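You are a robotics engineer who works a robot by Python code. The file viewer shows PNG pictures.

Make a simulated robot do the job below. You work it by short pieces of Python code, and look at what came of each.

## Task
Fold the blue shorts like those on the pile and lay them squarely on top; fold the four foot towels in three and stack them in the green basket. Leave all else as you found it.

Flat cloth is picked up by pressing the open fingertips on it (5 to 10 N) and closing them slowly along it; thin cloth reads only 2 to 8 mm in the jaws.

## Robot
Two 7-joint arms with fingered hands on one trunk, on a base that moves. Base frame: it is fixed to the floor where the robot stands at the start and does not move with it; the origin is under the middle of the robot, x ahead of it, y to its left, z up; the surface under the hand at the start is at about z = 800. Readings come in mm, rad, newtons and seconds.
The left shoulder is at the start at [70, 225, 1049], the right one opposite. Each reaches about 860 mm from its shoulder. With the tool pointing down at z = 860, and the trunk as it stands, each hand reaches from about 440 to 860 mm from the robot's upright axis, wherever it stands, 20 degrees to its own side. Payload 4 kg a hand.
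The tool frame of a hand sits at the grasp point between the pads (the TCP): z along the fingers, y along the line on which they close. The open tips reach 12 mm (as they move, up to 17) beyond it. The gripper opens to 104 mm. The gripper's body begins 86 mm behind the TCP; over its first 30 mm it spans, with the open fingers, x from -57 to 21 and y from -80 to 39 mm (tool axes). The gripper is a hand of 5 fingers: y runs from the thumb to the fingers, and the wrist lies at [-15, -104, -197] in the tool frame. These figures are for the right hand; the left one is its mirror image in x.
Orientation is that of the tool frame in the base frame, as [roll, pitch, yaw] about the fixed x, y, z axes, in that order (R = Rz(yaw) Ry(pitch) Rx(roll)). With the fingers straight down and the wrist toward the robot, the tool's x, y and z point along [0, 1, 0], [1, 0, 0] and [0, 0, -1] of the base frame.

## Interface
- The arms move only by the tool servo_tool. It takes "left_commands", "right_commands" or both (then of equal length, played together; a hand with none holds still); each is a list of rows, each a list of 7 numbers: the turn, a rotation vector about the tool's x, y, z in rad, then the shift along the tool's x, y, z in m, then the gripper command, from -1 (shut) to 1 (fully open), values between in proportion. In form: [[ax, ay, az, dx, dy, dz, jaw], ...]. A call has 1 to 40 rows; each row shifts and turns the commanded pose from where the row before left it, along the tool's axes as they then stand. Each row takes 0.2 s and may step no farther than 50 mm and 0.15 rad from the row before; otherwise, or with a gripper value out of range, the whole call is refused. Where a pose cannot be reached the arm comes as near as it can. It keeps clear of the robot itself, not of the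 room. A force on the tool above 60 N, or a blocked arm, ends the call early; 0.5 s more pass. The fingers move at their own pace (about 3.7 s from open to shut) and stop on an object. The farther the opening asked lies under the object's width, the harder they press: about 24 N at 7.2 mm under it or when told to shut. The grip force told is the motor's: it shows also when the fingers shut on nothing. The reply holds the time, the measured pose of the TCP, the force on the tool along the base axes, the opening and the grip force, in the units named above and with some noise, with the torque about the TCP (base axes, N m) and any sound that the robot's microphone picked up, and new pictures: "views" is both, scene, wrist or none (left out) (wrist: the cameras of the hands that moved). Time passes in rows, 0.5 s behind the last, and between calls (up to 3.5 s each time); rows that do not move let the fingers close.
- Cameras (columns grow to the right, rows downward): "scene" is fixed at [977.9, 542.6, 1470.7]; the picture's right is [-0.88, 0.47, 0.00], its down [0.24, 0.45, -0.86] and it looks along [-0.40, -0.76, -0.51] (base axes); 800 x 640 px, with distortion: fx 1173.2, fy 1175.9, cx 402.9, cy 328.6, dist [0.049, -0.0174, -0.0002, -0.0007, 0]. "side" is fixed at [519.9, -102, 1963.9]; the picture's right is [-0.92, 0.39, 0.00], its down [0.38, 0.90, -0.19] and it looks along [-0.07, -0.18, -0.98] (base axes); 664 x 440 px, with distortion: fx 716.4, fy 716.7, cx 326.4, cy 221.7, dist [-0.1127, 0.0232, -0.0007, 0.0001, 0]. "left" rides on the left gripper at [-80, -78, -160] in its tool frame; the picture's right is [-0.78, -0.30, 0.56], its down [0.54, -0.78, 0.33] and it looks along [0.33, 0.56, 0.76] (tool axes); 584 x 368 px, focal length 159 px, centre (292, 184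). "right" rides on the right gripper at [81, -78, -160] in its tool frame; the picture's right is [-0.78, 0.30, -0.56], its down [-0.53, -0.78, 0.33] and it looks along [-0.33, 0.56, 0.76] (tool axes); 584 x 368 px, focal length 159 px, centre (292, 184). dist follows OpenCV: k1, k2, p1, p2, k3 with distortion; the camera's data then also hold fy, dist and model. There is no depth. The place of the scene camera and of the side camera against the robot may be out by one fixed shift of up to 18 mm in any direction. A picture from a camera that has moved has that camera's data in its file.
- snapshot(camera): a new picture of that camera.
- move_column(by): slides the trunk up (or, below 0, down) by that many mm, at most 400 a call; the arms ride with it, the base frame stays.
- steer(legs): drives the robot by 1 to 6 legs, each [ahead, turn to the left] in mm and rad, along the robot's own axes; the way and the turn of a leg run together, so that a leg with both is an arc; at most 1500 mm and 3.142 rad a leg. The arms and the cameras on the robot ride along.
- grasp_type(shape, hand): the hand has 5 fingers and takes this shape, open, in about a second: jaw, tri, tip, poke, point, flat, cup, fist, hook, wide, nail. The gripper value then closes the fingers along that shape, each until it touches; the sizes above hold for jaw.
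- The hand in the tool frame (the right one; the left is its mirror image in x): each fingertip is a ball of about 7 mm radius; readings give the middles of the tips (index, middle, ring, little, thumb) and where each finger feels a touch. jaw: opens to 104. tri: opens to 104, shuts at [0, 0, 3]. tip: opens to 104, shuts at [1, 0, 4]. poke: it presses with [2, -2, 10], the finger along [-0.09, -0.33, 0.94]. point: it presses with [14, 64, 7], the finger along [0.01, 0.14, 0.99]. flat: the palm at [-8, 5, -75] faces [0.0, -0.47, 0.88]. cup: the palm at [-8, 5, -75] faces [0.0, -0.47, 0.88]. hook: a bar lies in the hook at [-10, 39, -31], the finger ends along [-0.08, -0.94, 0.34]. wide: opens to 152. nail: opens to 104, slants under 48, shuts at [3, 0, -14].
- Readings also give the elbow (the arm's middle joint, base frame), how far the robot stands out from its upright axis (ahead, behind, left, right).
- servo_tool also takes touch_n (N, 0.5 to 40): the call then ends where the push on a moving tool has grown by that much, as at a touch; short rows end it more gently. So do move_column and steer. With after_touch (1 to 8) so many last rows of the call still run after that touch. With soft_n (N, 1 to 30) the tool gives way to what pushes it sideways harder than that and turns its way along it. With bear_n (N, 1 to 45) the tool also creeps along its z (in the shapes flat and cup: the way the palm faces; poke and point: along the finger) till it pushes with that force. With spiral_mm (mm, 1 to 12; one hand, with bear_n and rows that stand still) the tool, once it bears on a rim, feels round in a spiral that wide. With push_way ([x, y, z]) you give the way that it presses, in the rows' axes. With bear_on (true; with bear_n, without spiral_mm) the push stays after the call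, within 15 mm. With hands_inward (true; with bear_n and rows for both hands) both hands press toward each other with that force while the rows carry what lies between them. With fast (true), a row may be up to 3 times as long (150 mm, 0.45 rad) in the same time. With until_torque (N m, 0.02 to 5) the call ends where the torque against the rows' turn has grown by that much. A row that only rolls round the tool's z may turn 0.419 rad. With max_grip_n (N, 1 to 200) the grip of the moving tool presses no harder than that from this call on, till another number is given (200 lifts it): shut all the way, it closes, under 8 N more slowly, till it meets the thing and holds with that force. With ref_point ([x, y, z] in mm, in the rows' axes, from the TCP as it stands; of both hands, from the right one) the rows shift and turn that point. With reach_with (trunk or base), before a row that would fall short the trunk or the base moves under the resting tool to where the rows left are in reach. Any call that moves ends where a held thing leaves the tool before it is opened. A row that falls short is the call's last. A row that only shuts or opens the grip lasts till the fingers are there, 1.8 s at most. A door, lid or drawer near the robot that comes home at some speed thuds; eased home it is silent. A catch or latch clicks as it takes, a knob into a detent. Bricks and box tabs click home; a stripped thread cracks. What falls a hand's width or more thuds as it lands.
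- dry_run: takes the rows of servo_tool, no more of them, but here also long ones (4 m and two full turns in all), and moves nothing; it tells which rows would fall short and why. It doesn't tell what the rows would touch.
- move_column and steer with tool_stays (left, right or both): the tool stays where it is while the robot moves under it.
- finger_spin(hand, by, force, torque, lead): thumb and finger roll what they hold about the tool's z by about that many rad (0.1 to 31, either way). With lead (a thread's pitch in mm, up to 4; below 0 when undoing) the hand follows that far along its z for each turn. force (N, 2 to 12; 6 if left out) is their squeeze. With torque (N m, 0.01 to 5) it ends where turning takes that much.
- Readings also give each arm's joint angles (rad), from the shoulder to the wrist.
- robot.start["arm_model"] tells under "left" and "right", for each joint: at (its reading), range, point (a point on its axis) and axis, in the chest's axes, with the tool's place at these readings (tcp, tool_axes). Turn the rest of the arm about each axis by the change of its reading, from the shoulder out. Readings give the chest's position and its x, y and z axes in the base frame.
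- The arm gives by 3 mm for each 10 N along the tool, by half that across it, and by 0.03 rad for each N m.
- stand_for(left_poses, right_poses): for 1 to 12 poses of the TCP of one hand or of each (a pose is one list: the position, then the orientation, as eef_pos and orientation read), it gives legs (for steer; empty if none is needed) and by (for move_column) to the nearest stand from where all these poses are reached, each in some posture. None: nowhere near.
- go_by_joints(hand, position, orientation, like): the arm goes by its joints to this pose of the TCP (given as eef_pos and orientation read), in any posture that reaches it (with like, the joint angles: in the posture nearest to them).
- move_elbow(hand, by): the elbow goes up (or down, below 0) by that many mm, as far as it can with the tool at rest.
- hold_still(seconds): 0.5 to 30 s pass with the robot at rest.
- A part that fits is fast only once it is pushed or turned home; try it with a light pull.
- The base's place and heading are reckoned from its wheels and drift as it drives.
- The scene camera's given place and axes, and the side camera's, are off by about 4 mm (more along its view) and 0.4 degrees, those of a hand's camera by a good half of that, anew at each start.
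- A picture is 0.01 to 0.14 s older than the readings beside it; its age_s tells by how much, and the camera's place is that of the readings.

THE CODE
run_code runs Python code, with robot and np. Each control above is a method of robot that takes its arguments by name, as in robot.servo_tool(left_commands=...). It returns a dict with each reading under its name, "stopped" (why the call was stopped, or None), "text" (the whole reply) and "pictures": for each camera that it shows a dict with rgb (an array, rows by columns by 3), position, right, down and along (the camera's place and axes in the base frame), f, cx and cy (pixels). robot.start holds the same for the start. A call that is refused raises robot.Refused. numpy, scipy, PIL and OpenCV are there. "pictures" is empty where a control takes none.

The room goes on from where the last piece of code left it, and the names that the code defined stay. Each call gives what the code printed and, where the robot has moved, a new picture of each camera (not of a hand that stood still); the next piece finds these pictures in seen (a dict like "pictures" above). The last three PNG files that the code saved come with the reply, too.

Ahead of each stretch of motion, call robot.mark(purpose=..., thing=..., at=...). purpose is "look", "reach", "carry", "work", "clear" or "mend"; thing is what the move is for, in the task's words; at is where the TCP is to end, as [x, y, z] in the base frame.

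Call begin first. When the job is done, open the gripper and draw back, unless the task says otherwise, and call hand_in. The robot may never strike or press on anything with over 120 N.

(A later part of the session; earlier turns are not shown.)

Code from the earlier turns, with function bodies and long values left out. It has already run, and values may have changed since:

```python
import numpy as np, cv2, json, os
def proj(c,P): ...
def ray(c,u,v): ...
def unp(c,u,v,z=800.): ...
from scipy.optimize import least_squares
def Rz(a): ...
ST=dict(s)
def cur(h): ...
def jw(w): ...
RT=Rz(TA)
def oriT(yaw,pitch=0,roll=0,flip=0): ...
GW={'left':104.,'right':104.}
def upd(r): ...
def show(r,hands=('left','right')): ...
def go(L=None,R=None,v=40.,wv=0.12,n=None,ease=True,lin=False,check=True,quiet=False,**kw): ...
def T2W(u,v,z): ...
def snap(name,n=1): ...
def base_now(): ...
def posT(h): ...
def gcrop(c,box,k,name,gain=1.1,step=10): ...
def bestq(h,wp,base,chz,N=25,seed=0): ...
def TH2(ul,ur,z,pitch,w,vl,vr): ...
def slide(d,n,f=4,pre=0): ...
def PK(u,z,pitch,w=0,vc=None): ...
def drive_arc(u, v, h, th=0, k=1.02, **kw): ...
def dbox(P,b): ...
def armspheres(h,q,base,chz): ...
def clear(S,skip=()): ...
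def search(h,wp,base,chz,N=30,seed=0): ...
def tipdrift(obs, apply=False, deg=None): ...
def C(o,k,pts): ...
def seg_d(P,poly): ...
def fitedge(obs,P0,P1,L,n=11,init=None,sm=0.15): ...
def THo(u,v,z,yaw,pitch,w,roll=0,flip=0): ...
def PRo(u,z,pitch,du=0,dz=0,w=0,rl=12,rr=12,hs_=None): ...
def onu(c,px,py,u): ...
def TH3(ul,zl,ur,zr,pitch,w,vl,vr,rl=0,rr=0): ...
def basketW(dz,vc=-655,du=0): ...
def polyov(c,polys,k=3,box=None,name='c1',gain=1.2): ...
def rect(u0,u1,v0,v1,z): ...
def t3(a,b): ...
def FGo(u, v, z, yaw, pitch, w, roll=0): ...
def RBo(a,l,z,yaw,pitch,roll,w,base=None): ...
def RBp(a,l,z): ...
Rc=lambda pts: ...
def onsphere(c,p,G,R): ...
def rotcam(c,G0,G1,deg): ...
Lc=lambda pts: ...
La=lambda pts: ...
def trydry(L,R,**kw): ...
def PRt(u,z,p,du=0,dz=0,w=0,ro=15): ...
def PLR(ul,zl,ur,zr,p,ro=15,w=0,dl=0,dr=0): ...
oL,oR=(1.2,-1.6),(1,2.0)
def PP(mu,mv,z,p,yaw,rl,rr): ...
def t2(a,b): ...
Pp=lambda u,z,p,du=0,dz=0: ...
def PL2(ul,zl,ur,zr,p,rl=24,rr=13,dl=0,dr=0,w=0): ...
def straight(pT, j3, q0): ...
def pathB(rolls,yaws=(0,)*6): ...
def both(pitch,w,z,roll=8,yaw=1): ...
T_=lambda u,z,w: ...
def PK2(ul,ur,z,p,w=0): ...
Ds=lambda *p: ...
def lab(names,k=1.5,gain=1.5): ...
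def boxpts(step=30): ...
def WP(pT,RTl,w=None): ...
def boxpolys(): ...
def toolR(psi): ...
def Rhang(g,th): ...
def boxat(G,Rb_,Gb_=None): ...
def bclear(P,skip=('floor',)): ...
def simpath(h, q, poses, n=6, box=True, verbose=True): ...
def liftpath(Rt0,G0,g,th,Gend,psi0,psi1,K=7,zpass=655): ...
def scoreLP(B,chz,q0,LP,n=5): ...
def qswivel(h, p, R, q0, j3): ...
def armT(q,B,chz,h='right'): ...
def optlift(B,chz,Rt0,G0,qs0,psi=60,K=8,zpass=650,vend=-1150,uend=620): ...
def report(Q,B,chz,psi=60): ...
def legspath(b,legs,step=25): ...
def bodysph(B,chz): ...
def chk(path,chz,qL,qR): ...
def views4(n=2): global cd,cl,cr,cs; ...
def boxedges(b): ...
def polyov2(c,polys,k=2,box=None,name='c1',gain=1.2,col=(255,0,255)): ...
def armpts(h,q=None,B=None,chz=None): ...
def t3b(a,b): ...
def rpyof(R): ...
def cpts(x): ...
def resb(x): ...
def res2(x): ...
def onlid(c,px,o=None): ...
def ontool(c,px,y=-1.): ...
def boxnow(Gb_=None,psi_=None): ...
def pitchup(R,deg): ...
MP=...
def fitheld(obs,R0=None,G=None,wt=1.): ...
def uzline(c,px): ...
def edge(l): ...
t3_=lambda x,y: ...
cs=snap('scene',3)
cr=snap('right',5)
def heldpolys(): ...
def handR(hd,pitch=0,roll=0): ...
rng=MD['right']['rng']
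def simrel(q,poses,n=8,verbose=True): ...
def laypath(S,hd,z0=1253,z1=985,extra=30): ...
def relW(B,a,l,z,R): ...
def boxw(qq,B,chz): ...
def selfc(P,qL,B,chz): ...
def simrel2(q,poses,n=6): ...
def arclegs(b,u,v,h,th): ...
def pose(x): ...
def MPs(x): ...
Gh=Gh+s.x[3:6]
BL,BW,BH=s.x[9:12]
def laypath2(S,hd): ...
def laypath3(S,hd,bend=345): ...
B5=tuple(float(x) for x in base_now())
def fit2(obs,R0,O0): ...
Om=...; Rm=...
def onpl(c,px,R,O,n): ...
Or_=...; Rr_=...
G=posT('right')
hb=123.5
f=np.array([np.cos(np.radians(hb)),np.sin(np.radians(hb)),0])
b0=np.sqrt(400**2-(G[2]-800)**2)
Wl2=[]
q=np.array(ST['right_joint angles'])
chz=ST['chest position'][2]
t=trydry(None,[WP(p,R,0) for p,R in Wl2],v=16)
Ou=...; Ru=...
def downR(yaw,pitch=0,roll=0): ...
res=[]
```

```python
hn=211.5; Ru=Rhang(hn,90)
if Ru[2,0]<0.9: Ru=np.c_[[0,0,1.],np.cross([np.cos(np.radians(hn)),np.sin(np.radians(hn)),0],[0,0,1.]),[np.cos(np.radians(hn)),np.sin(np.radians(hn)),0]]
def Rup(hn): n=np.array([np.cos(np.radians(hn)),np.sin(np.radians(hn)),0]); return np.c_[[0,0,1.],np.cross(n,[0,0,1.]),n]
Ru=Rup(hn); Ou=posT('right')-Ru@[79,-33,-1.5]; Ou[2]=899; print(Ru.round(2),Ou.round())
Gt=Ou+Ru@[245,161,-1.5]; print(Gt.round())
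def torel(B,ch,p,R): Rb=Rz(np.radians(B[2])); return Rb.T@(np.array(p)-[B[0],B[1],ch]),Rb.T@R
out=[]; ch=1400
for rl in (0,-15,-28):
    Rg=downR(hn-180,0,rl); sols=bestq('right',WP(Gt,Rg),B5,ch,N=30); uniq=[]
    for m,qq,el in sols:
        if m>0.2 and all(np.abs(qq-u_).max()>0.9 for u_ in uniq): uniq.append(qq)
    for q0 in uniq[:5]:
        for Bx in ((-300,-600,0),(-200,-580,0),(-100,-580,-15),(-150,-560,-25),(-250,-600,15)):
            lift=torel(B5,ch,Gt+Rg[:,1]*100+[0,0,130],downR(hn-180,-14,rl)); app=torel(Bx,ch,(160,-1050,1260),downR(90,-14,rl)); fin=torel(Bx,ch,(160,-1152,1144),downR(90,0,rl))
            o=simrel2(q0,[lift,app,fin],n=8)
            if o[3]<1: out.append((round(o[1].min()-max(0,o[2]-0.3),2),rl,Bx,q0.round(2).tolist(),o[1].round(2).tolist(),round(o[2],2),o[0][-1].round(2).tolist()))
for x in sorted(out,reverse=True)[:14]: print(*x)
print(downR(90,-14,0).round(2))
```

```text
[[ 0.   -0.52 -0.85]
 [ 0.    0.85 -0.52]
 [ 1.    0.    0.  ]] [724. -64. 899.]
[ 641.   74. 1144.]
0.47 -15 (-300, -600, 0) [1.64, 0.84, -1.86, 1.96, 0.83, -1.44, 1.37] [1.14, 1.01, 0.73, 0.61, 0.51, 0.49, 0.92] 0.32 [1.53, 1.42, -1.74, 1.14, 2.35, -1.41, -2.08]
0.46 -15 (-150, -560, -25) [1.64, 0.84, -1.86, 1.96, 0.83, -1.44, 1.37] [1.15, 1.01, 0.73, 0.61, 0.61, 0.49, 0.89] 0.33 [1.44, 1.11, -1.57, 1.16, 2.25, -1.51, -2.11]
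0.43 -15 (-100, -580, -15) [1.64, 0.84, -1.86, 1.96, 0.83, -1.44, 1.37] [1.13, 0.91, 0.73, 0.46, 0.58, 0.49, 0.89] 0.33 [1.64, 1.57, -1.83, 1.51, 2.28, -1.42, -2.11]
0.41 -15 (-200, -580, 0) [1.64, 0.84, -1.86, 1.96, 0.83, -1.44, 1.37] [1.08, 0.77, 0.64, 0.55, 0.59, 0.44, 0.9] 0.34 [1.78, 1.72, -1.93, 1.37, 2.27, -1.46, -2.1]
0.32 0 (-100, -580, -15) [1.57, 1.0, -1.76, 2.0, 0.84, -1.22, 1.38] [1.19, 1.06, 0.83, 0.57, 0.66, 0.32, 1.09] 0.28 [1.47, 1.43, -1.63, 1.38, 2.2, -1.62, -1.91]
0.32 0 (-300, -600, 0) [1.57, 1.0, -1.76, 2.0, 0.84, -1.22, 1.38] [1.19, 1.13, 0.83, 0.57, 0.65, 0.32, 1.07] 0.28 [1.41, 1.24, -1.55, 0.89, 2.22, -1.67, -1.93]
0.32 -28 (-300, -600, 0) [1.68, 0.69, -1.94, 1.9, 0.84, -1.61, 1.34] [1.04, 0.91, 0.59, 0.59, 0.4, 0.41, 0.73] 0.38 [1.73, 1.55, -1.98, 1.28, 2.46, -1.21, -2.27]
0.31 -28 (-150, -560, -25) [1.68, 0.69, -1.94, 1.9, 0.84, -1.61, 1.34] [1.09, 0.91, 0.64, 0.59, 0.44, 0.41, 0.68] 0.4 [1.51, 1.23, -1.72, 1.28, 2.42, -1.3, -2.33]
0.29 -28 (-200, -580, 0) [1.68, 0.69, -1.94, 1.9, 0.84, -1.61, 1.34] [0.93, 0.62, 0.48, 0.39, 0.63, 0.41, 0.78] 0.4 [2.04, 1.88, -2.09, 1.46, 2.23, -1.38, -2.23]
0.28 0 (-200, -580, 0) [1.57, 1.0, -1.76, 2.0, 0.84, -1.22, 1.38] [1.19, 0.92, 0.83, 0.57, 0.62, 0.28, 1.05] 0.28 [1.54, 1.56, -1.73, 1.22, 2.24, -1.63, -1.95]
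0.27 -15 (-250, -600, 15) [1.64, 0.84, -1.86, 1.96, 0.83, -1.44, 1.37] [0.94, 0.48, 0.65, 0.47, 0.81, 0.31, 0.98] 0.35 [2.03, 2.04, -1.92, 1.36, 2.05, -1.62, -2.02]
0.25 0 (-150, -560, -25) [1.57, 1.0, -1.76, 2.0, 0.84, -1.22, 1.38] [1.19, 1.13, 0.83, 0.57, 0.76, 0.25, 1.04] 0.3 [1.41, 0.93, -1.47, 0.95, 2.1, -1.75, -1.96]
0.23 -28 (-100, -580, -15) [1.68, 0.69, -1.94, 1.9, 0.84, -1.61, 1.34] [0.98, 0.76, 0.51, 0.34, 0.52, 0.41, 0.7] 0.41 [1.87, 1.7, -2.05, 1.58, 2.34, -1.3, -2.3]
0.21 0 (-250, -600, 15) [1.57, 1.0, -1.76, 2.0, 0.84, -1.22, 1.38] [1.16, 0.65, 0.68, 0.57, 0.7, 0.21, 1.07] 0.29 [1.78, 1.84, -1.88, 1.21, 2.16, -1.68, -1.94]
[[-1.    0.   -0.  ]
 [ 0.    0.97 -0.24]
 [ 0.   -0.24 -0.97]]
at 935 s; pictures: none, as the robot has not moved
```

```python
q=np.array(ST['right_joint angles']); chz=ST['chest position'][2]; pT=posT('right'); RTl=RT.T@cur('right')[1]
rl=-15; Rg=downR(hn-180,0,rl); pre=Gt-Rg[:,2]*110
w0=pT-Ru[:,1]*60+[0,0,50]
o=simrel2(q,[torel(B5,chz,w0,RTl)],n=6); print(o[0][-1].round(2),o[1].round(2),o[3]); q1=o[0][-1]; ch=1400
o=simrel2(q1,[torel(B5,ch,w0+[0,0,ch-chz+30],RTl),torel(B5,ch,pre,Rg)],n=12); print('cart',o[0][-1].round(2),o[1].round(2),round(o[2],2),o[3])
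qpre=simrel2(np.array([1.64,0.84,-1.86,1.96,0.83,-1.44,1.37]),[torel(B5,ch,pre,Rg)],n=6)[0][-1]; print('qpre',qpre.round(2))
WB=boxpts(15)@Ru.T+Ou
def armbox(qq,B,ch,WB=WB):
    S=armspheres('right',qq,B,ch); return round(float((np.linalg.norm(S[:,None,:3]-WB[None],axis=2)-S[:,3:4]).min()))
def jpath(qa,qb,B,ch):
    ts=np.linspace(0,1,21); P=np.array([armT(qa+(qb-qa)*t,B,ch)[0] for t in ts]); d=P[-1]-P[0]; s=np.clip((P-P[0])@d/(d@d+1e-9),0,1)
    return 'dev',np.linalg.norm(P-P[0]-np.outer(s,d),axis=1).max().round(),'sink',(min(P[0,2],P[-1,2])-P[:,2].min()).round(),'box',min(armbox(qa+(qb-qa)*t,B,ch) for t in ts),min(clear(armspheres('right',qa+(qb-qa)*t,B,ch)) for t in ts)
print(jpath(q1,qpre,B5,ch)); print([armT(q1+(qpre-q1)*t,B5,ch)[0].round().tolist() for t in np.linspace(0,1,7)])
print(jpath(o[0][-1],qpre,B5,ch))
```

```text
[-0.91  1.9   0.05  1.06 -2.44 -1.39 -0.68] [0.13 0.64 2.44 1.03 0.42 0.62 2.18] 0.2480645830746773
cart [-0.9   2.53  0.86  1.93 -1.87  1.25 -1.72] [0.25 0.04 1.71 0.51 0.04 0.62 1.07] 1.35 13.350734098572788
qpre [ 1.82  0.77 -1.74  1.93  1.05 -1.6   1.27]
('dev', np.float64(267.0), 'sink', np.float64(65.0), 'box', -6, (124, 'wallF'))
[[773.0, -142.0, 1273.0], [828.0, -229.0, 1408.0], [870.0, -347.0, 1406.0], [900.0, -343.0, 1287.0], [882.0, -177.0, 1193.0], [777.0, 18.0, 1200.0], [626.0, 99.0, 1250.0]]
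('dev', np.float64(322.0), 'sink', np.float64(4.0), 'box', 56, (199, 'wallF'))
at 935 s; pictures: none, as the robot has not moved
```

```python
rg=np.random.default_rng(1); ts=np.linspace(0,1,13); WBs=boxpts(50)@Ru.T+Ou
def jcost(qa,qe):
    P=np.array([armT(qa+(qe-qa)*t,B5,ch)[0] for t in ts]); d=P[-1]-P[0]; s=np.clip((P-P[0])@d/(d@d+1e-9),0,1)
    dev=np.linalg.norm(P-P[0]-np.outer(s,d),axis=1).max(); sink=min(P[0,2],P[-1,2])-P[:,2].min(); bx=min(armbox(qa+(qe-qa)*t,B5,ch,WBs) for t in ts[3::2])
    return dev,sink,bx,np.linalg.norm(np.diff(P,axis=0),axis=1).sum(),P[-1]
def cost(qe):
    dev,sink,bx,ln,pe=jcost(q1,qe)
    return max(0,dev-150)*3+max(0,sink-20)*5+max(0,100-bx)*5+ln*0.5+np.linalg.norm(pe-pre)*0.5+60*np.abs(qe-qpre).sum()+1500*(max(0,qe[1]-1.3)+max(0,qe[5]+0.5)+max(0,0.6-qe[0])+max(0,-0.2-qe[4]))+max(0,1260-pe[2])*3
from scipy.optimize import minimize
best=[]
for i in range(3):
    s=minimize(cost,qpre+rg.normal(0,0.3,7)*(i>0),method='Powell',bounds=list(zip(rng[:,0]+.3,rng[:,1]-.3)),options=dict(maxfev=1200,xtol=0.02,ftol=0.01)); best.append((s.fun,s.x))
    qe=s.x; o=simrel2(qe,[torel(B5,ch,pre,Rg)],n=14); print(round(s.fun),qe.round(2),[np.round(x).tolist() for x in jcost(q1,qe)],'->',o[0][-1].round(2),o[1].round(2),round(o[2],2),armT(qe,B5,ch)[1][:,2].round(2))
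```

```text
625 [ 2.    1.23 -2.25  1.72 -0.19 -1.63  1.13] [150.0, 0.0, 100, 488.0, [903.0, -199.0, 1383.0]] -> [ 1.83  0.77 -1.75  1.93  1.06 -1.59  1.27] [0.96 1.17 0.34 0.48 1.8  0.23 1.73] 0.1 [ 0.69 -0.69 -0.19]
code401:12: OptimizeWarning: Initial guess is not within the specified bounds
  s=minimize(cost,qpre+rg.normal(0,0.3,7)*(i>0),method='Powell',bounds=list(zip(rng[:,0]+.3,rng[:,1]-.3)),options=dict(maxfev=1200,xtol=0.02,ftol=0.01)); best.append((s.fun,s.x))
606 [ 2.01  1.28 -2.25  2.11 -0.2  -1.59 -0.11] [150.0, 0.0, 101, 406.0, [809.0, -131.0, 1385.0]] -> [ 1.58  0.77 -1.44  1.93  0.93 -1.75  1.17] [0.98 1.17 0.36 0.4  1.93 0.08 1.83] 0.13 [ 0.75 -0.56  0.36]
1026 [ 0.61  0.94  1.15  2.04  0.6  -1.6   1.27] [149.0, 0.0, 284, 858.0, [750.0, -400.0, 1584.0]] -> [ 1.22  0.67 -0.99  1.93  0.68 -1.97  0.95] [1.48 1.07 1.42 0.1  2.09 0.04 1.81] 0.38 [0.78 0.63 0.02]
at 935 s; pictures: none, as the robot has not moved
```

```python
def plen(qa,qe):
    T=[armT(qa+(qe-qa)*t,B5,ch) for t in ts]; P=np.array([x[0] for x in T]); d=P[-1]-P[0]; s=np.clip((P-P[0])@d/(d@d+1e-9),0,1)
    dev=np.linalg.norm(P-P[0]-np.outer(s,d),axis=1).max(); sink=min(P[0,2],P[-1,2])-P[:,2].min()
    rot=sum(np.arccos(np.clip((np.trace(T[i][1].T@T[i+1][1])-1)/2,-1,1)) for i in range(len(T)-1))
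    bx=min(armbox(qa+(qe-qa)*t,B5,ch,WBs) for t in ts[2:-1:2])
    return dev,sink,bx,np.linalg.norm(np.diff(P,axis=0),axis=1).sum(),rot
pre2=Gt-Rg[:,2]*140; qpre2=simrel2(qpre,[torel(B5,ch,pre2,Rg)],n=3)[0][-1]
def cost2(qm):
    c=0
    for a,b in ((q1,qm),(qm,qpre2)):
        dev,sink,bx,ln,rot=plen(a,b); c+=max(0,dev-130)*3+max(0,sink-15)*5+max(0,90-bx)*5+ln+rot*120+25*np.abs(b-a).max()
    return c
sol=[]
for x0 in ([0.4,1.45,-0.9,1.5,-0.8,-0.4,0.3],[0.9,1.5,-1.4,1.6,-0.5,-0.3,0.2]):
    s=minimize(cost2,x0,method='Powell',options=dict(maxfev=1100,xtol=0.02,ftol=0.005)); qm=s.x; sol.append((s.fun,qm))
    print(round(s.fun),qm.round(2),np.round(plen(q1,qm),1),np.round(plen(qm,qpre2),1),armT(qm,B5,ch)[0].round(),armT(qm,B5,ch)[1][:,2].round(2),armpts('right',qm,B5,ch)[3].round())
```

```text
1333 [ 1.24  0.93 -1.54  2.49 -0.81 -2.25 -0.58] [127.2   0.  113.  349.9   3.1] [ 59.9   3.2  89.  271.4   1.9] [ 605.  -79. 1405.] [ 0.69 -0.59  0.42] [ 594. -281. 1331.]
1317 [ 1.61  1.48 -2.17  2.33 -0.98 -1.36 -0.45] [ 98.    0.  104.  243.4   2.4] [106.3   5.8  83.  335.    2.5] [ 696.  -79. 1372.] [0.62 0.01 0.79] [ 533. -440. 1391.]
at 935 s; pictures: none, as the robot has not moved
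```

```python
robot.mark(purpose='mend',thing='shoe box',at=[float(x) for x in T2W(*Gt)])
d_=RTl.T@(w0-pT)/1000
rows=[[0,0,0,0,0,0,jw(w)] for w in (10,20,30)]+[[0,0,0,*(d_*k),jw(42)] for k in (0.08,0.2,0.27,0.27,0.18)]
r=upd(robot.servo_tool(right_commands=[[float(x) for x in a] for a in rows])); GW['right']=42; show(r,('right',))
cs1=snap('scene',2); print('box change',np.abs(cs1['rgb'][140:400,330:760].astype(float)-cs['rgb'][140:400,330:760]).mean())
assert not r['stopped'] and 'right_touch' not in r
r=upd(robot.move_column(by=float(1400-ST['chest position'][2]))); show(r,('right',)); print(ST['chest position'],ST['right_joint angles'])
```

```text
t=938.4 stopped=None
 right: T[773.5, -142.2, 1027.8] F=[-1.1, 0.2, -2.8] w=39.2 g=0.1 elbowT=[559.0, -394.0, 1207.0]
  right joints allow a turn about the tool's z of: [1.745, -0.175]
box change 1.5200029815146094
t=941.7 stopped=None
 right: T[774.2, -141.9, 1270.9] F=[-0.3, 0.9, -3.5] w=39.2 g=0.1 elbowT=[560.0, -392.0, 1451.0]
[-43.4, -135.6, 1399.1] [-0.916, 1.909, 0.047, 1.061, -2.431, -1.395, -0.684]
at 942 s; pictures: scene, right, left, side
```

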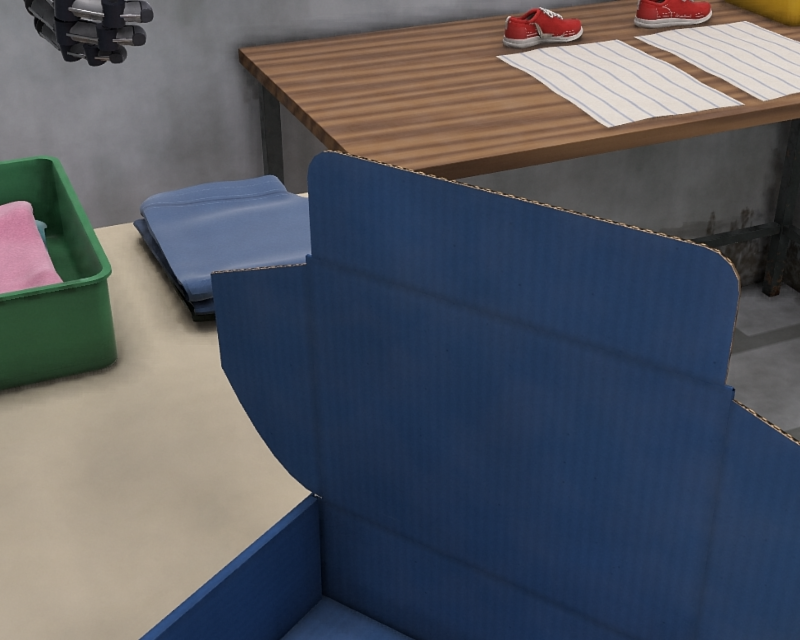

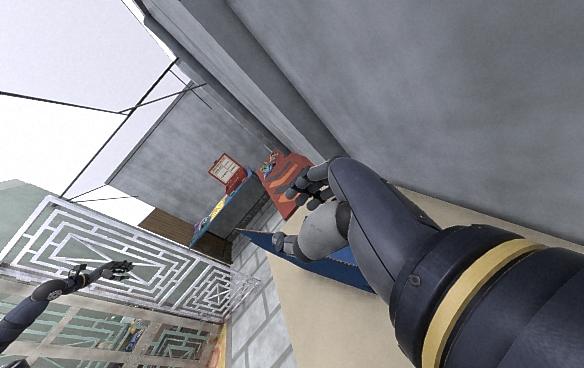

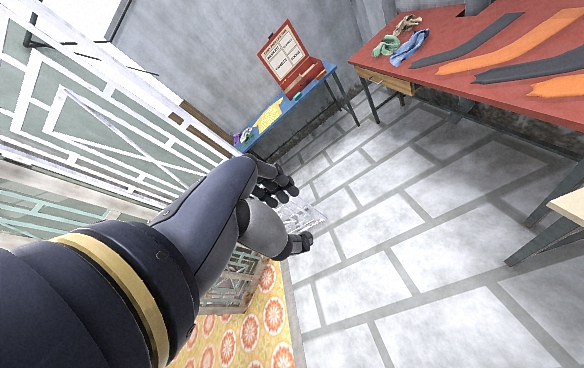

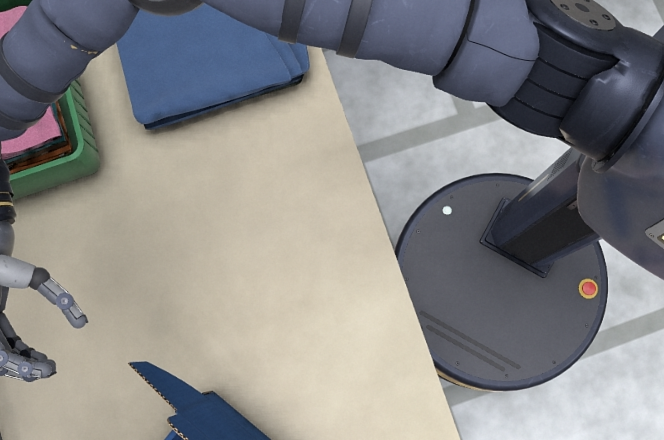

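```python
q1=np.array(ST['right_joint angles']); ch=ST['chest position'][2]; qm=sol[1][1].copy()
pre2=Gt-Rg[:,2]*160; qpre2=simrel2(qpre,[torel(B5,ch,pre2,Rg)],n=3)[0][-1]
print(qm.round(2),qpre2.round(2),jpath(q1,qm,B5,ch),jpath(qm,qpre2,B5,ch))
def gbj(h,qq):
    p,R=armT(qq,tuple(float(x) for x in base_now()),ST['chest position'][2],h)
    r=upd(robot.go_by_joints(hand=h,position=[float(x) for x in T2W(*p)],orientation=rpyof(RT@R),like=[float(x) for x in qq])); show(r,(h,)); print(ST[h+'_joint angles']); return r
try:
    r=gbj('right',qm)
    qa=np.array(ST['right_joint angles']); j=jpath(qa,qpre2,B5,ch); print(j)
    if not r['stopped'] and j[5]>60: r=gbj('right',qpre2)
except robot.Refused as e: print('refused',e)
```

```text
[ 1.61  1.48 -2.17  2.33 -0.98 -1.36 -0.45] [ 1.9   0.72 -1.69  1.88  1.15 -1.66  1.22] ('dev', np.float64(100.0), 'sink', np.float64(0.0), 'box', 102, (195, 'wallF')) ('dev', np.float64(107.0), 'sink', np.float64(9.0), 'box', 88, (264, 'wallF'))
t=947.6 stopped=None
 right: T[696.0, -79.2, 1371.2] F=[-2.0, -2.2, -3.8] w=39.2 g=0.0 elbowT=[535.0, -436.0, 1399.0]
[1.848, 1.459, -2.423, 2.334, -0.965, -1.382, -0.426]
('dev', np.float64(105.0), 'sink', np.float64(4.0), 'box', 90, (261, 'wallF'))
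t=950.8 stopped=None
 right: T[618.7, 109.7, 1299.0] F=[-1.7, -1.3, -1.2] w=39.2 g=0.2 elbowT=[596.0, -212.0, 1470.0]
[1.852, 0.726, -1.627, 1.883, 1.121, -1.696, 1.211]
at 951 s; pictures: scene, right, side
```

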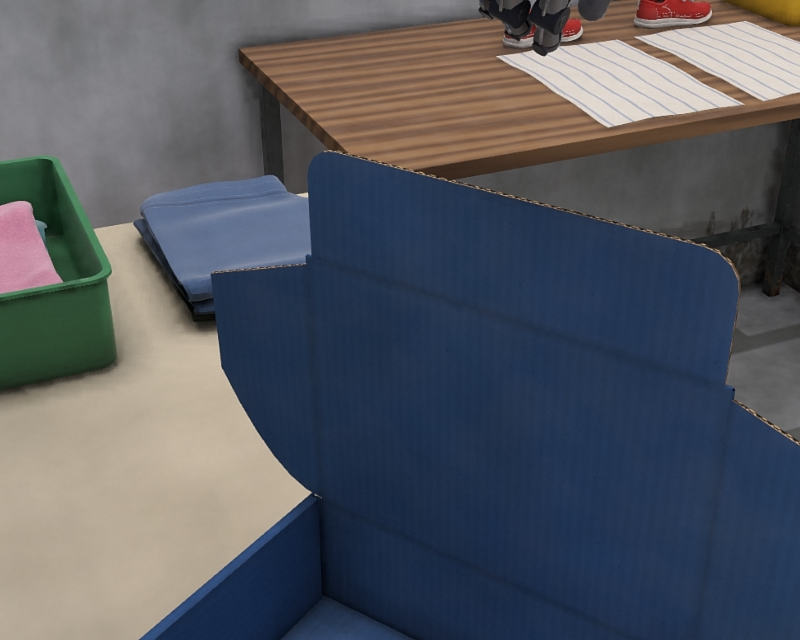

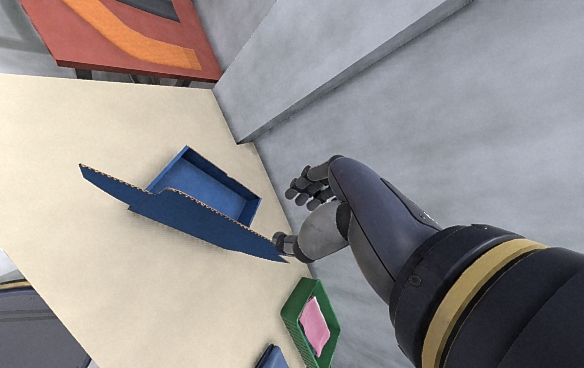

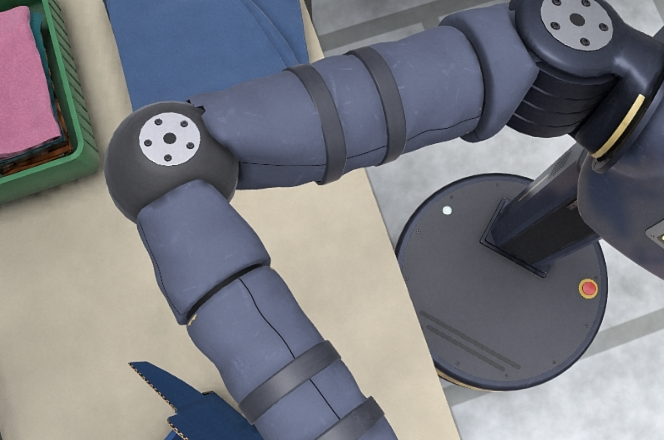

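```python
cr=snap('right',6); cs=snap('scene',3); cd=snap('side',3)
gcrop(cr,(70,135,300,275),7,'c1',gain=1.5); polyov2(cr,[p@Ru.T+Ou for p in boxpolys()],5,(60,120,340,290),'c2')
```

```text
at 951 s; pictures: c1.png, c2.png
```

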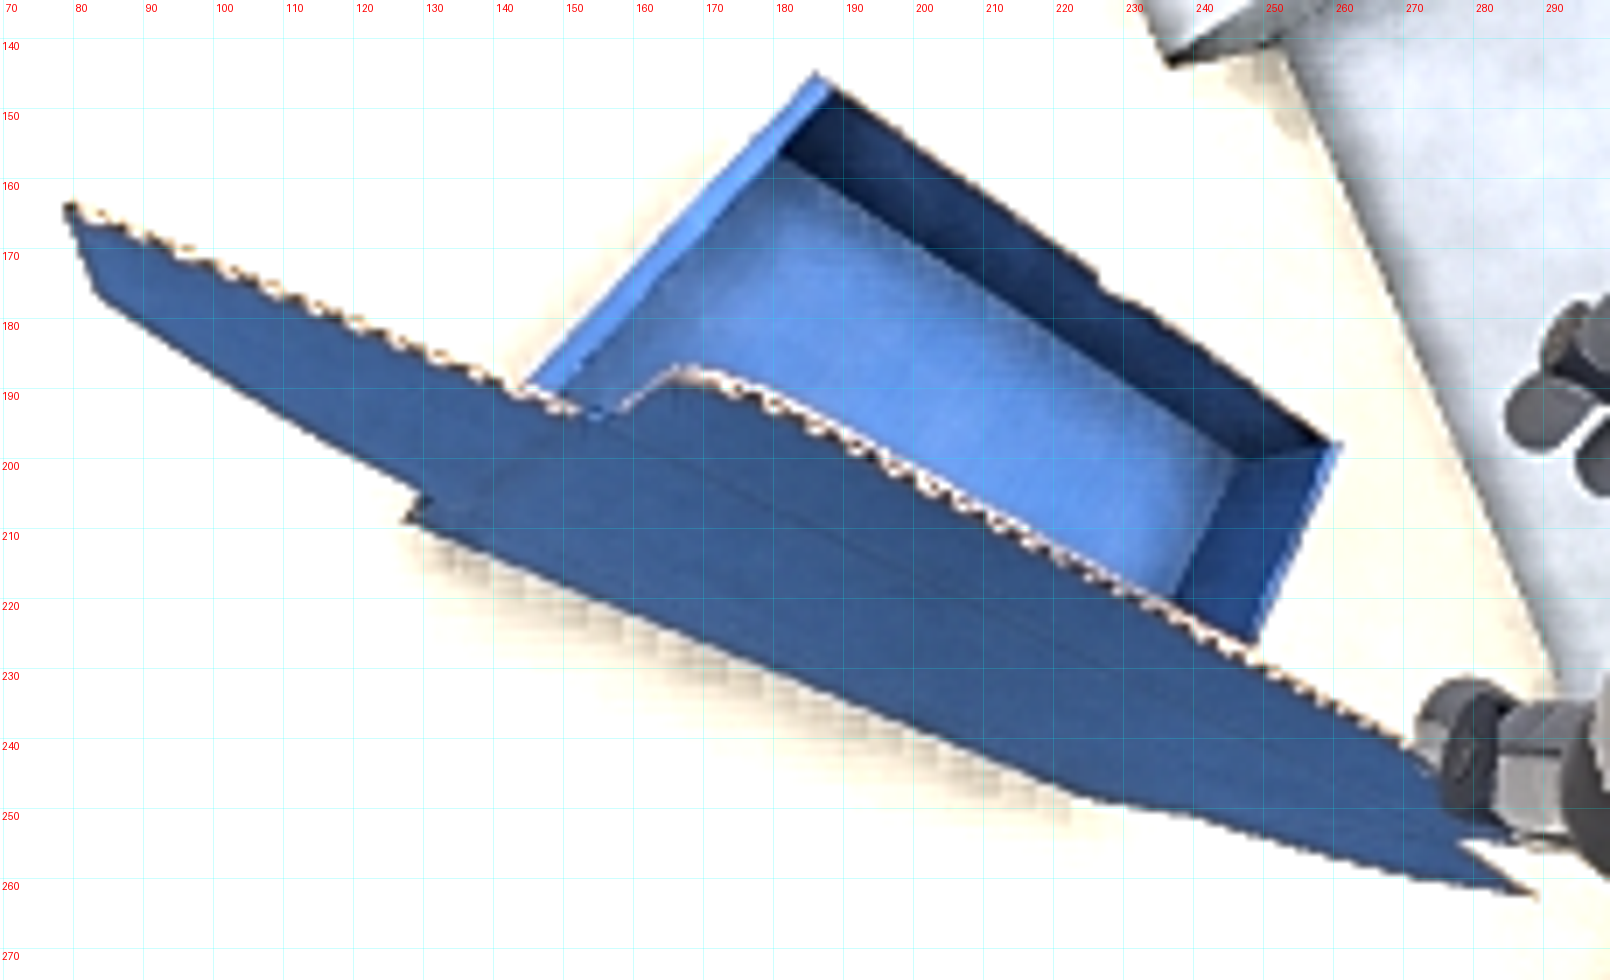

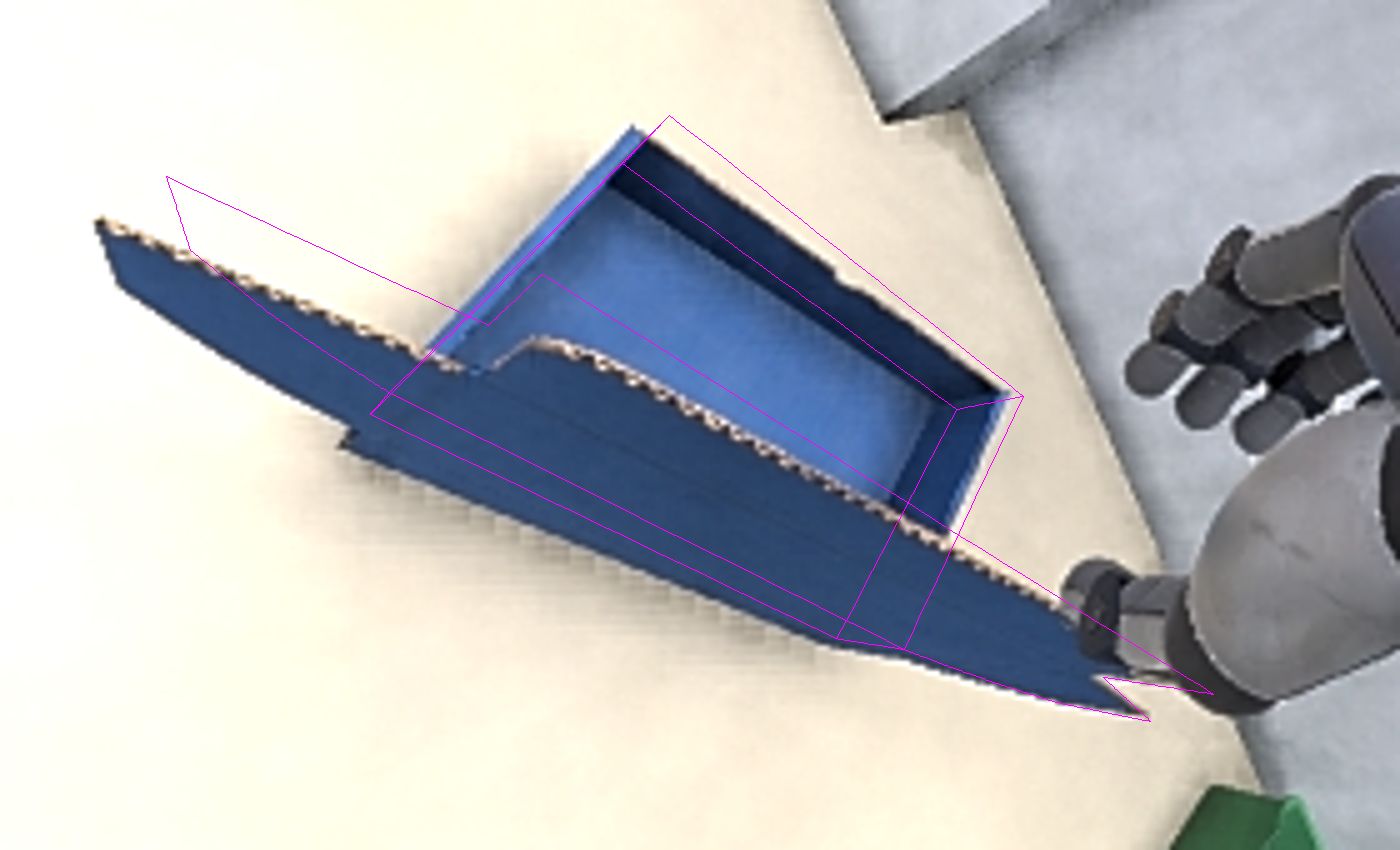

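```python
MP.update(flF=(165,BL+76,0),fcF=(84,BL+78,0),tnF0=(-BH,BL,0),rnF=(0,BL,-BW),innF=(205,BL-10,0),fl=(165,-76,0),inn2=(197,10,0))
ob=[('flF',(79,164)),('fcF',(83.5,177)),('tnF0',(127,209)),('rnF',(186,145)),('rn',(261.5,198)),('fl',(289,262.5)),('inn2',(278,255)),('innF',(154,194)),('tn',(223,248))]
def resu(x):
    R=Rup(x[2]); O=np.array([x[0],x[1],899+x[3]]); return np.r_[np.concatenate([proj(cr,R@MP[k]+O)-(np.array(px)-oR) for k,px in ob]),x[3]/3]
s=least_squares(resu,[*Ou[:2],hn,0]); print(s.x.round(1),s.fun.round(1))
hn=s.x[2]; Ru=Rup(hn); Ou=np.array([*s.x[:2],899.]); Gt=Ou+Ru@[246,BL/2,-1.5]; print(Gt.round(1))
Rg=downR(hn-180,0,rl)
print('tab edge',[ (Ru.T@(unp(cr,*(np.array(px)-oR),1184)-Ou)).round(1).tolist() for px in ((180,191.5),(210,207.5),(250,229))])
print('side cam',[(Ru.T@(unp(cd,*px,z)-Ou)).round().tolist() for px,z in (((129,363),1064),((177,411),1096))])
```

```text
[724.  -59.3 214.4  -0.9] [ 0.3  1.4  0.3 -0.1  2.  -1.   1.2 -0.8  1.4  0.4 -0.3  0.3 -1.1 -0.2
 -3.7 -0.8  4.4  0.2 -0.3]
[ 634.    74.8 1145. ]
tab edge [[285.0, 290.7, -2.2], [285.0, 246.8, -2.4], [285.0, 169.7, -2.3]]
side cam [[165.0, -82.0, 15.0], [197.0, 6.0, 12.0]]
at 951 s; pictures: none, as the robot has not moved
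```

```python
robot.mark(purpose='mend',thing='shoe box',at=[float(x) for x in T2W(*Gt)])
r=go(R=[WP(Gt-Rg[:,2]*75,Rg,38),WP(Gt,Rg,26)],v=26)
cs1=snap('scene',2); ch_=np.abs(cs1['rgb'][240:500,200:330].astype(float)-cs['rgb'][240:500,200:330]).mean(); print('box change',ch_)
assert not r['stopped'] and ch_<4
r=upd(robot.servo_tool(right_commands=[[0,0,0,0,0,0,jw(14)],[0,0,0,0,0,0,-1],[0,0,0,0,0,0,-1],[0,0,0,0,0,0,-1]],max_grip_n=14)); GW['right']=0.
show(r,('right',)); print(ST['right_fingertips'],ST['right_joint angles'])
```

```text
rows 9, wall 3s; err {'right': [113.8, 16.7, -0.8]}
t=953.0 stopped=None
 right: T[634.5, 74.0, 1144.2] F=[0.1, -2.3, -1.0] w=24.8 g=0.0 elbowT=[604.0, -250.0, 1398.0]
  right joints allow a turn about the tool's z of: [1.92, -3.84]
box change 0.8153451676528599
t=955.2 stopped=None
 right: T[634.6, 74.0, 1144.6] F=[0.3, -2.5, -1.0] w=0.0 g=14.2 elbowT=[604.0, -250.0, 1398.0]
  left_mean force: [-0.6, -2.46, -0.1]
  right_mean force: [0.07, -2.24, -0.96]
  right_touch: [[7.2, 1.0, 3.8], [-10.9, 0.3, 3.0], [-26.8, -0.4, 0.3], None, [-0.2, -2.2, 1.7]]
  right joints allow a turn about the tool's z of: [1.92, -3.84]
[[6.5, 6.1, 4.3], [-11.5, 5.1, 3.7], [-26.7, 3.7, -0.6], [-42.0, 3.3, -12.1], [1.3, -7.2, 3.1]] [1.587, 0.86, -1.782, 1.991, 0.803, -1.461, 1.307]
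at 955 s; pictures: scene, right, side
```

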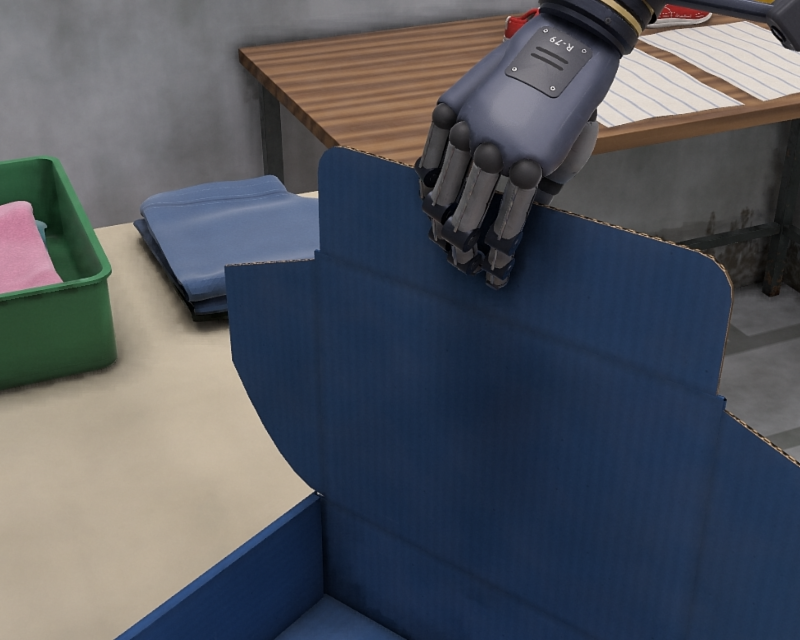

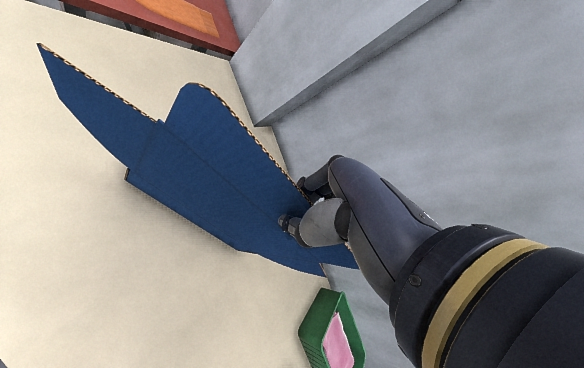

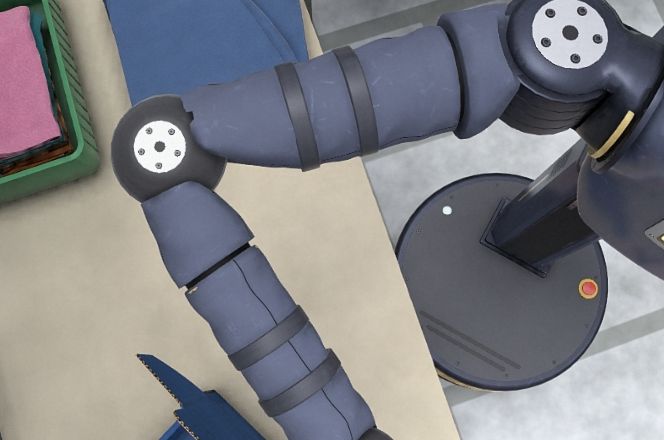

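```python
q=np.array(ST['right_joint angles']); ch=ST['chest position'][2]; qL=np.array(ST['left_joint angles']); B5=tuple(float(x) for x in base_now()); G=posT('right'); y0=hn-180; fw=np.array([np.cos(np.radians(y0)),np.sin(np.radians(y0)),0])
Gtab=np.array([246,BL/2,-1.5]); Rrel=Rg.T@Ru; Gh=Gtab.copy(); BDh=(boxpts(25)-Gh)@Rrel.T
def arcW(G,yaw,phi,dz=0):
    a0=np.arctan2(211,345); Rr=np.hypot(211,345); f=np.array([np.cos(np.radians(yaw)),np.sin(np.radians(yaw)),0]); a=a0-np.radians(phi)
    return G+f*(211-Rr*np.sin(a))+[0,0,Rr*np.cos(a)-345+dz],downR(yaw,-phi,rl)
Bf=(-250,-590,0)
Wc=[arcW(G,y0,5,2),arcW(G,y0,11,6),arcW(G,y0,15,30),(arcW(G,y0,15,110)[0]+[20,-40,0],downR(y0+15,-16,rl)),relW(B5,520,-390,1325,downR(48,-16,rl)),relW(B5,410,-460,1325,downR(90,-16,rl))]
qs=simpath('right',q,[(B5,ch,p,R) for p,R in Wc],n=6)
def chestc(P,B,ch):
    Rb=Rz(np.radians(B[2])); X=(P-[B[0],B[1],0])@Rb; return round(float(min(dbox(X,((-60,170),(-170,170),(ch-280,ch+350))).min(),dbox(X,((-175,-45),(-90,90),(0,ch+500))).min())))
print([(bclear(boxw(x,B5,ch)),chestc(boxw(x,B5,ch),B5,ch)) for x in qs])
hd_=np.degrees(np.arctan2(B5[1]-Bf[1],B5[0]-Bf[0])); lg=[[0.,float(np.radians(hd_-B5[2]))],[-float(np.hypot(B5[1]-Bf[1],B5[0]-Bf[0])),0.],[0.,float(np.radians(Bf[2]-hd_))]]
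p=legspath(B5,lg); print(np.round(lg,2),chk(p,ch,qL,qs[-1]),min(bclear(boxw(qs[-1],b,ch)) for b in p))
Gf=np.array([162,-1152,1145.]); simpath('right',qs[-1],[(Bf,ch,*arcW(Gf,90,ph,dz)) for ph,dz in ((16,30),(16,0),(8,0),(0,0))]+[(Bf,ch,Gf-downR(90,0,rl)[:,2]*130,downR(90,0,rl))],n=4);
```

```text
0 [660, 91, 1164] [1.63, 0.81, -1.74, 1.82, 0.96, -1.43, 1.14] e0/0.00 dq0.03 elb [604, -233, 1409] (336, 'wallF') 
1 [692, 113, 1185] [1.66, 0.72, -1.71, 1.56, 1.13, -1.43, 0.93] e0/0.00 dq0.05 elb [602, -203, 1418] (299, 'wallF') 
2 [714, 129, 1217] [1.7, 0.63, -1.67, 1.34, 1.24, -1.47, 0.76] e0/0.00 dq0.04 elb [597, -176, 1431] (274, 'wallF') 
3 [734, 89, 1297] [1.82, 0.75, -1.61, 1.37, 1.35, -1.5, 0.38] e0/0.00 dq0.07 elb [598, -219, 1460] (258, 'wallF') 
4 [715, -46, 1325] [1.86, 1.22, -1.49, 1.7, 1.64, -1.47, -0.45] e0/0.00 dq0.16 elb [574, -367, 1438] (264, 'wallF') 
5 [683, -173, 1325] [1.87, 1.55, -1.43, 1.76, 1.98, -1.69, -1.36] e0/0.00 dq0.15 elb [518, -456, 1410] (310, 'wallF') 
[((1, 'mainTop'), 414), ((5, 'mainTop'), 439), ((29, 'mainTop'), 435), ((107, 'mainTop'), 372), ((109, 'wallF'), 174), ((135, 'mainTop'), 194)]
[[   0.      0.22]
 [-569.66    0.  ]
 [   0.     -0.98]] [(79, ('B', 'sideTop'), (-250, -590, 56))] (69, 'pile')
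0 [162, -1049, 1220] [1.71, 1.63, -1.59, 1.85, 1.92, -1.39, -1.47] e0/0.00 dq0.07 elb [-179, -1145, 1398] (311, 'wallR') 
1 [162, -1049, 1190] [1.67, 1.63, -1.64, 1.86, 1.9, -1.31, -1.5] e0/0.00 dq0.02 elb [-181, -1145, 1397] (311, 'wallR') 
2 [162, -1102, 1171] [1.64, 1.64, -1.69, 1.6, 2.1, -1.33, -1.8] e0/0.00 dq0.07 elb [-183, -1145, 1396] (296, 'wallR') 
3 [162, -1152, 1145] [1.58, 1.57, -1.77, 1.26, 2.33, -1.42, -2.09] e0/0.00 dq0.09 elb [-159, -1145, 1395] (218, 'wallR') 
4 [128, -1152, 1271] [1.78, 1.66, -1.54, 1.36, 2.2, -1.73, -1.83] e0/0.00 dq0.08 elb [-190, -1145, 1397] (218, 'wallR')
at 955 s; pictures: none, as the robot has not moved
```

```python
Wc[-2]=(Wc[-2][0]+[-10,0,10],Wc[-2][1]); Wc[-1]=(Wc[-1][0]+[0,0,15],Wc[-1][1])
robot.mark(purpose='mend',thing='shoe box',at=[float(x) for x in T2W(*Gf)])
r=go(R=[WP(p,R,0) for p,R in Wc],v=24,wv=0.08); print(ST['right_fingertips'],ST['right_joint angles'],ST['chest position'])
views4(3); polyov2(cr,heldpolys(),3,name='c1'); polyov2(cs,heldpolys(),2,name='c2')
```

```text
rows 30, wall 15s; err {'right': [113.7, 17.6, -0.4]}
t=962.1 stopped=None
 right: T[683.0, -172.5, 1339.6] F=[-1.6, -1.0, -3.4] w=0.0 g=13.9 elbowT=[522.0, -452.0, 1412.0]
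  right_touch: [[6.0, 2.2, 4.8], [-9.7, -0.5, 2.6], [-27.0, -2.4, 0.0], None, [-0.1, -1.6, 2.7]]
  right joints allow a turn about the tool's z of: [2.618, -1.92]
[[6.1, 5.9, 3.9], [-11.5, 5.1, 3.7], [-28.2, 4.1, 0.3], [-42.9, 2.3, -12.1], [0.5, -6.6, 2.1]] [1.833, 1.525, -1.349, 1.742, 1.988, -1.728, -1.346] [-43.2, -135.8, 1399.1]
at 962 s; pictures: scene, right, side, c1.png, c2.png
```

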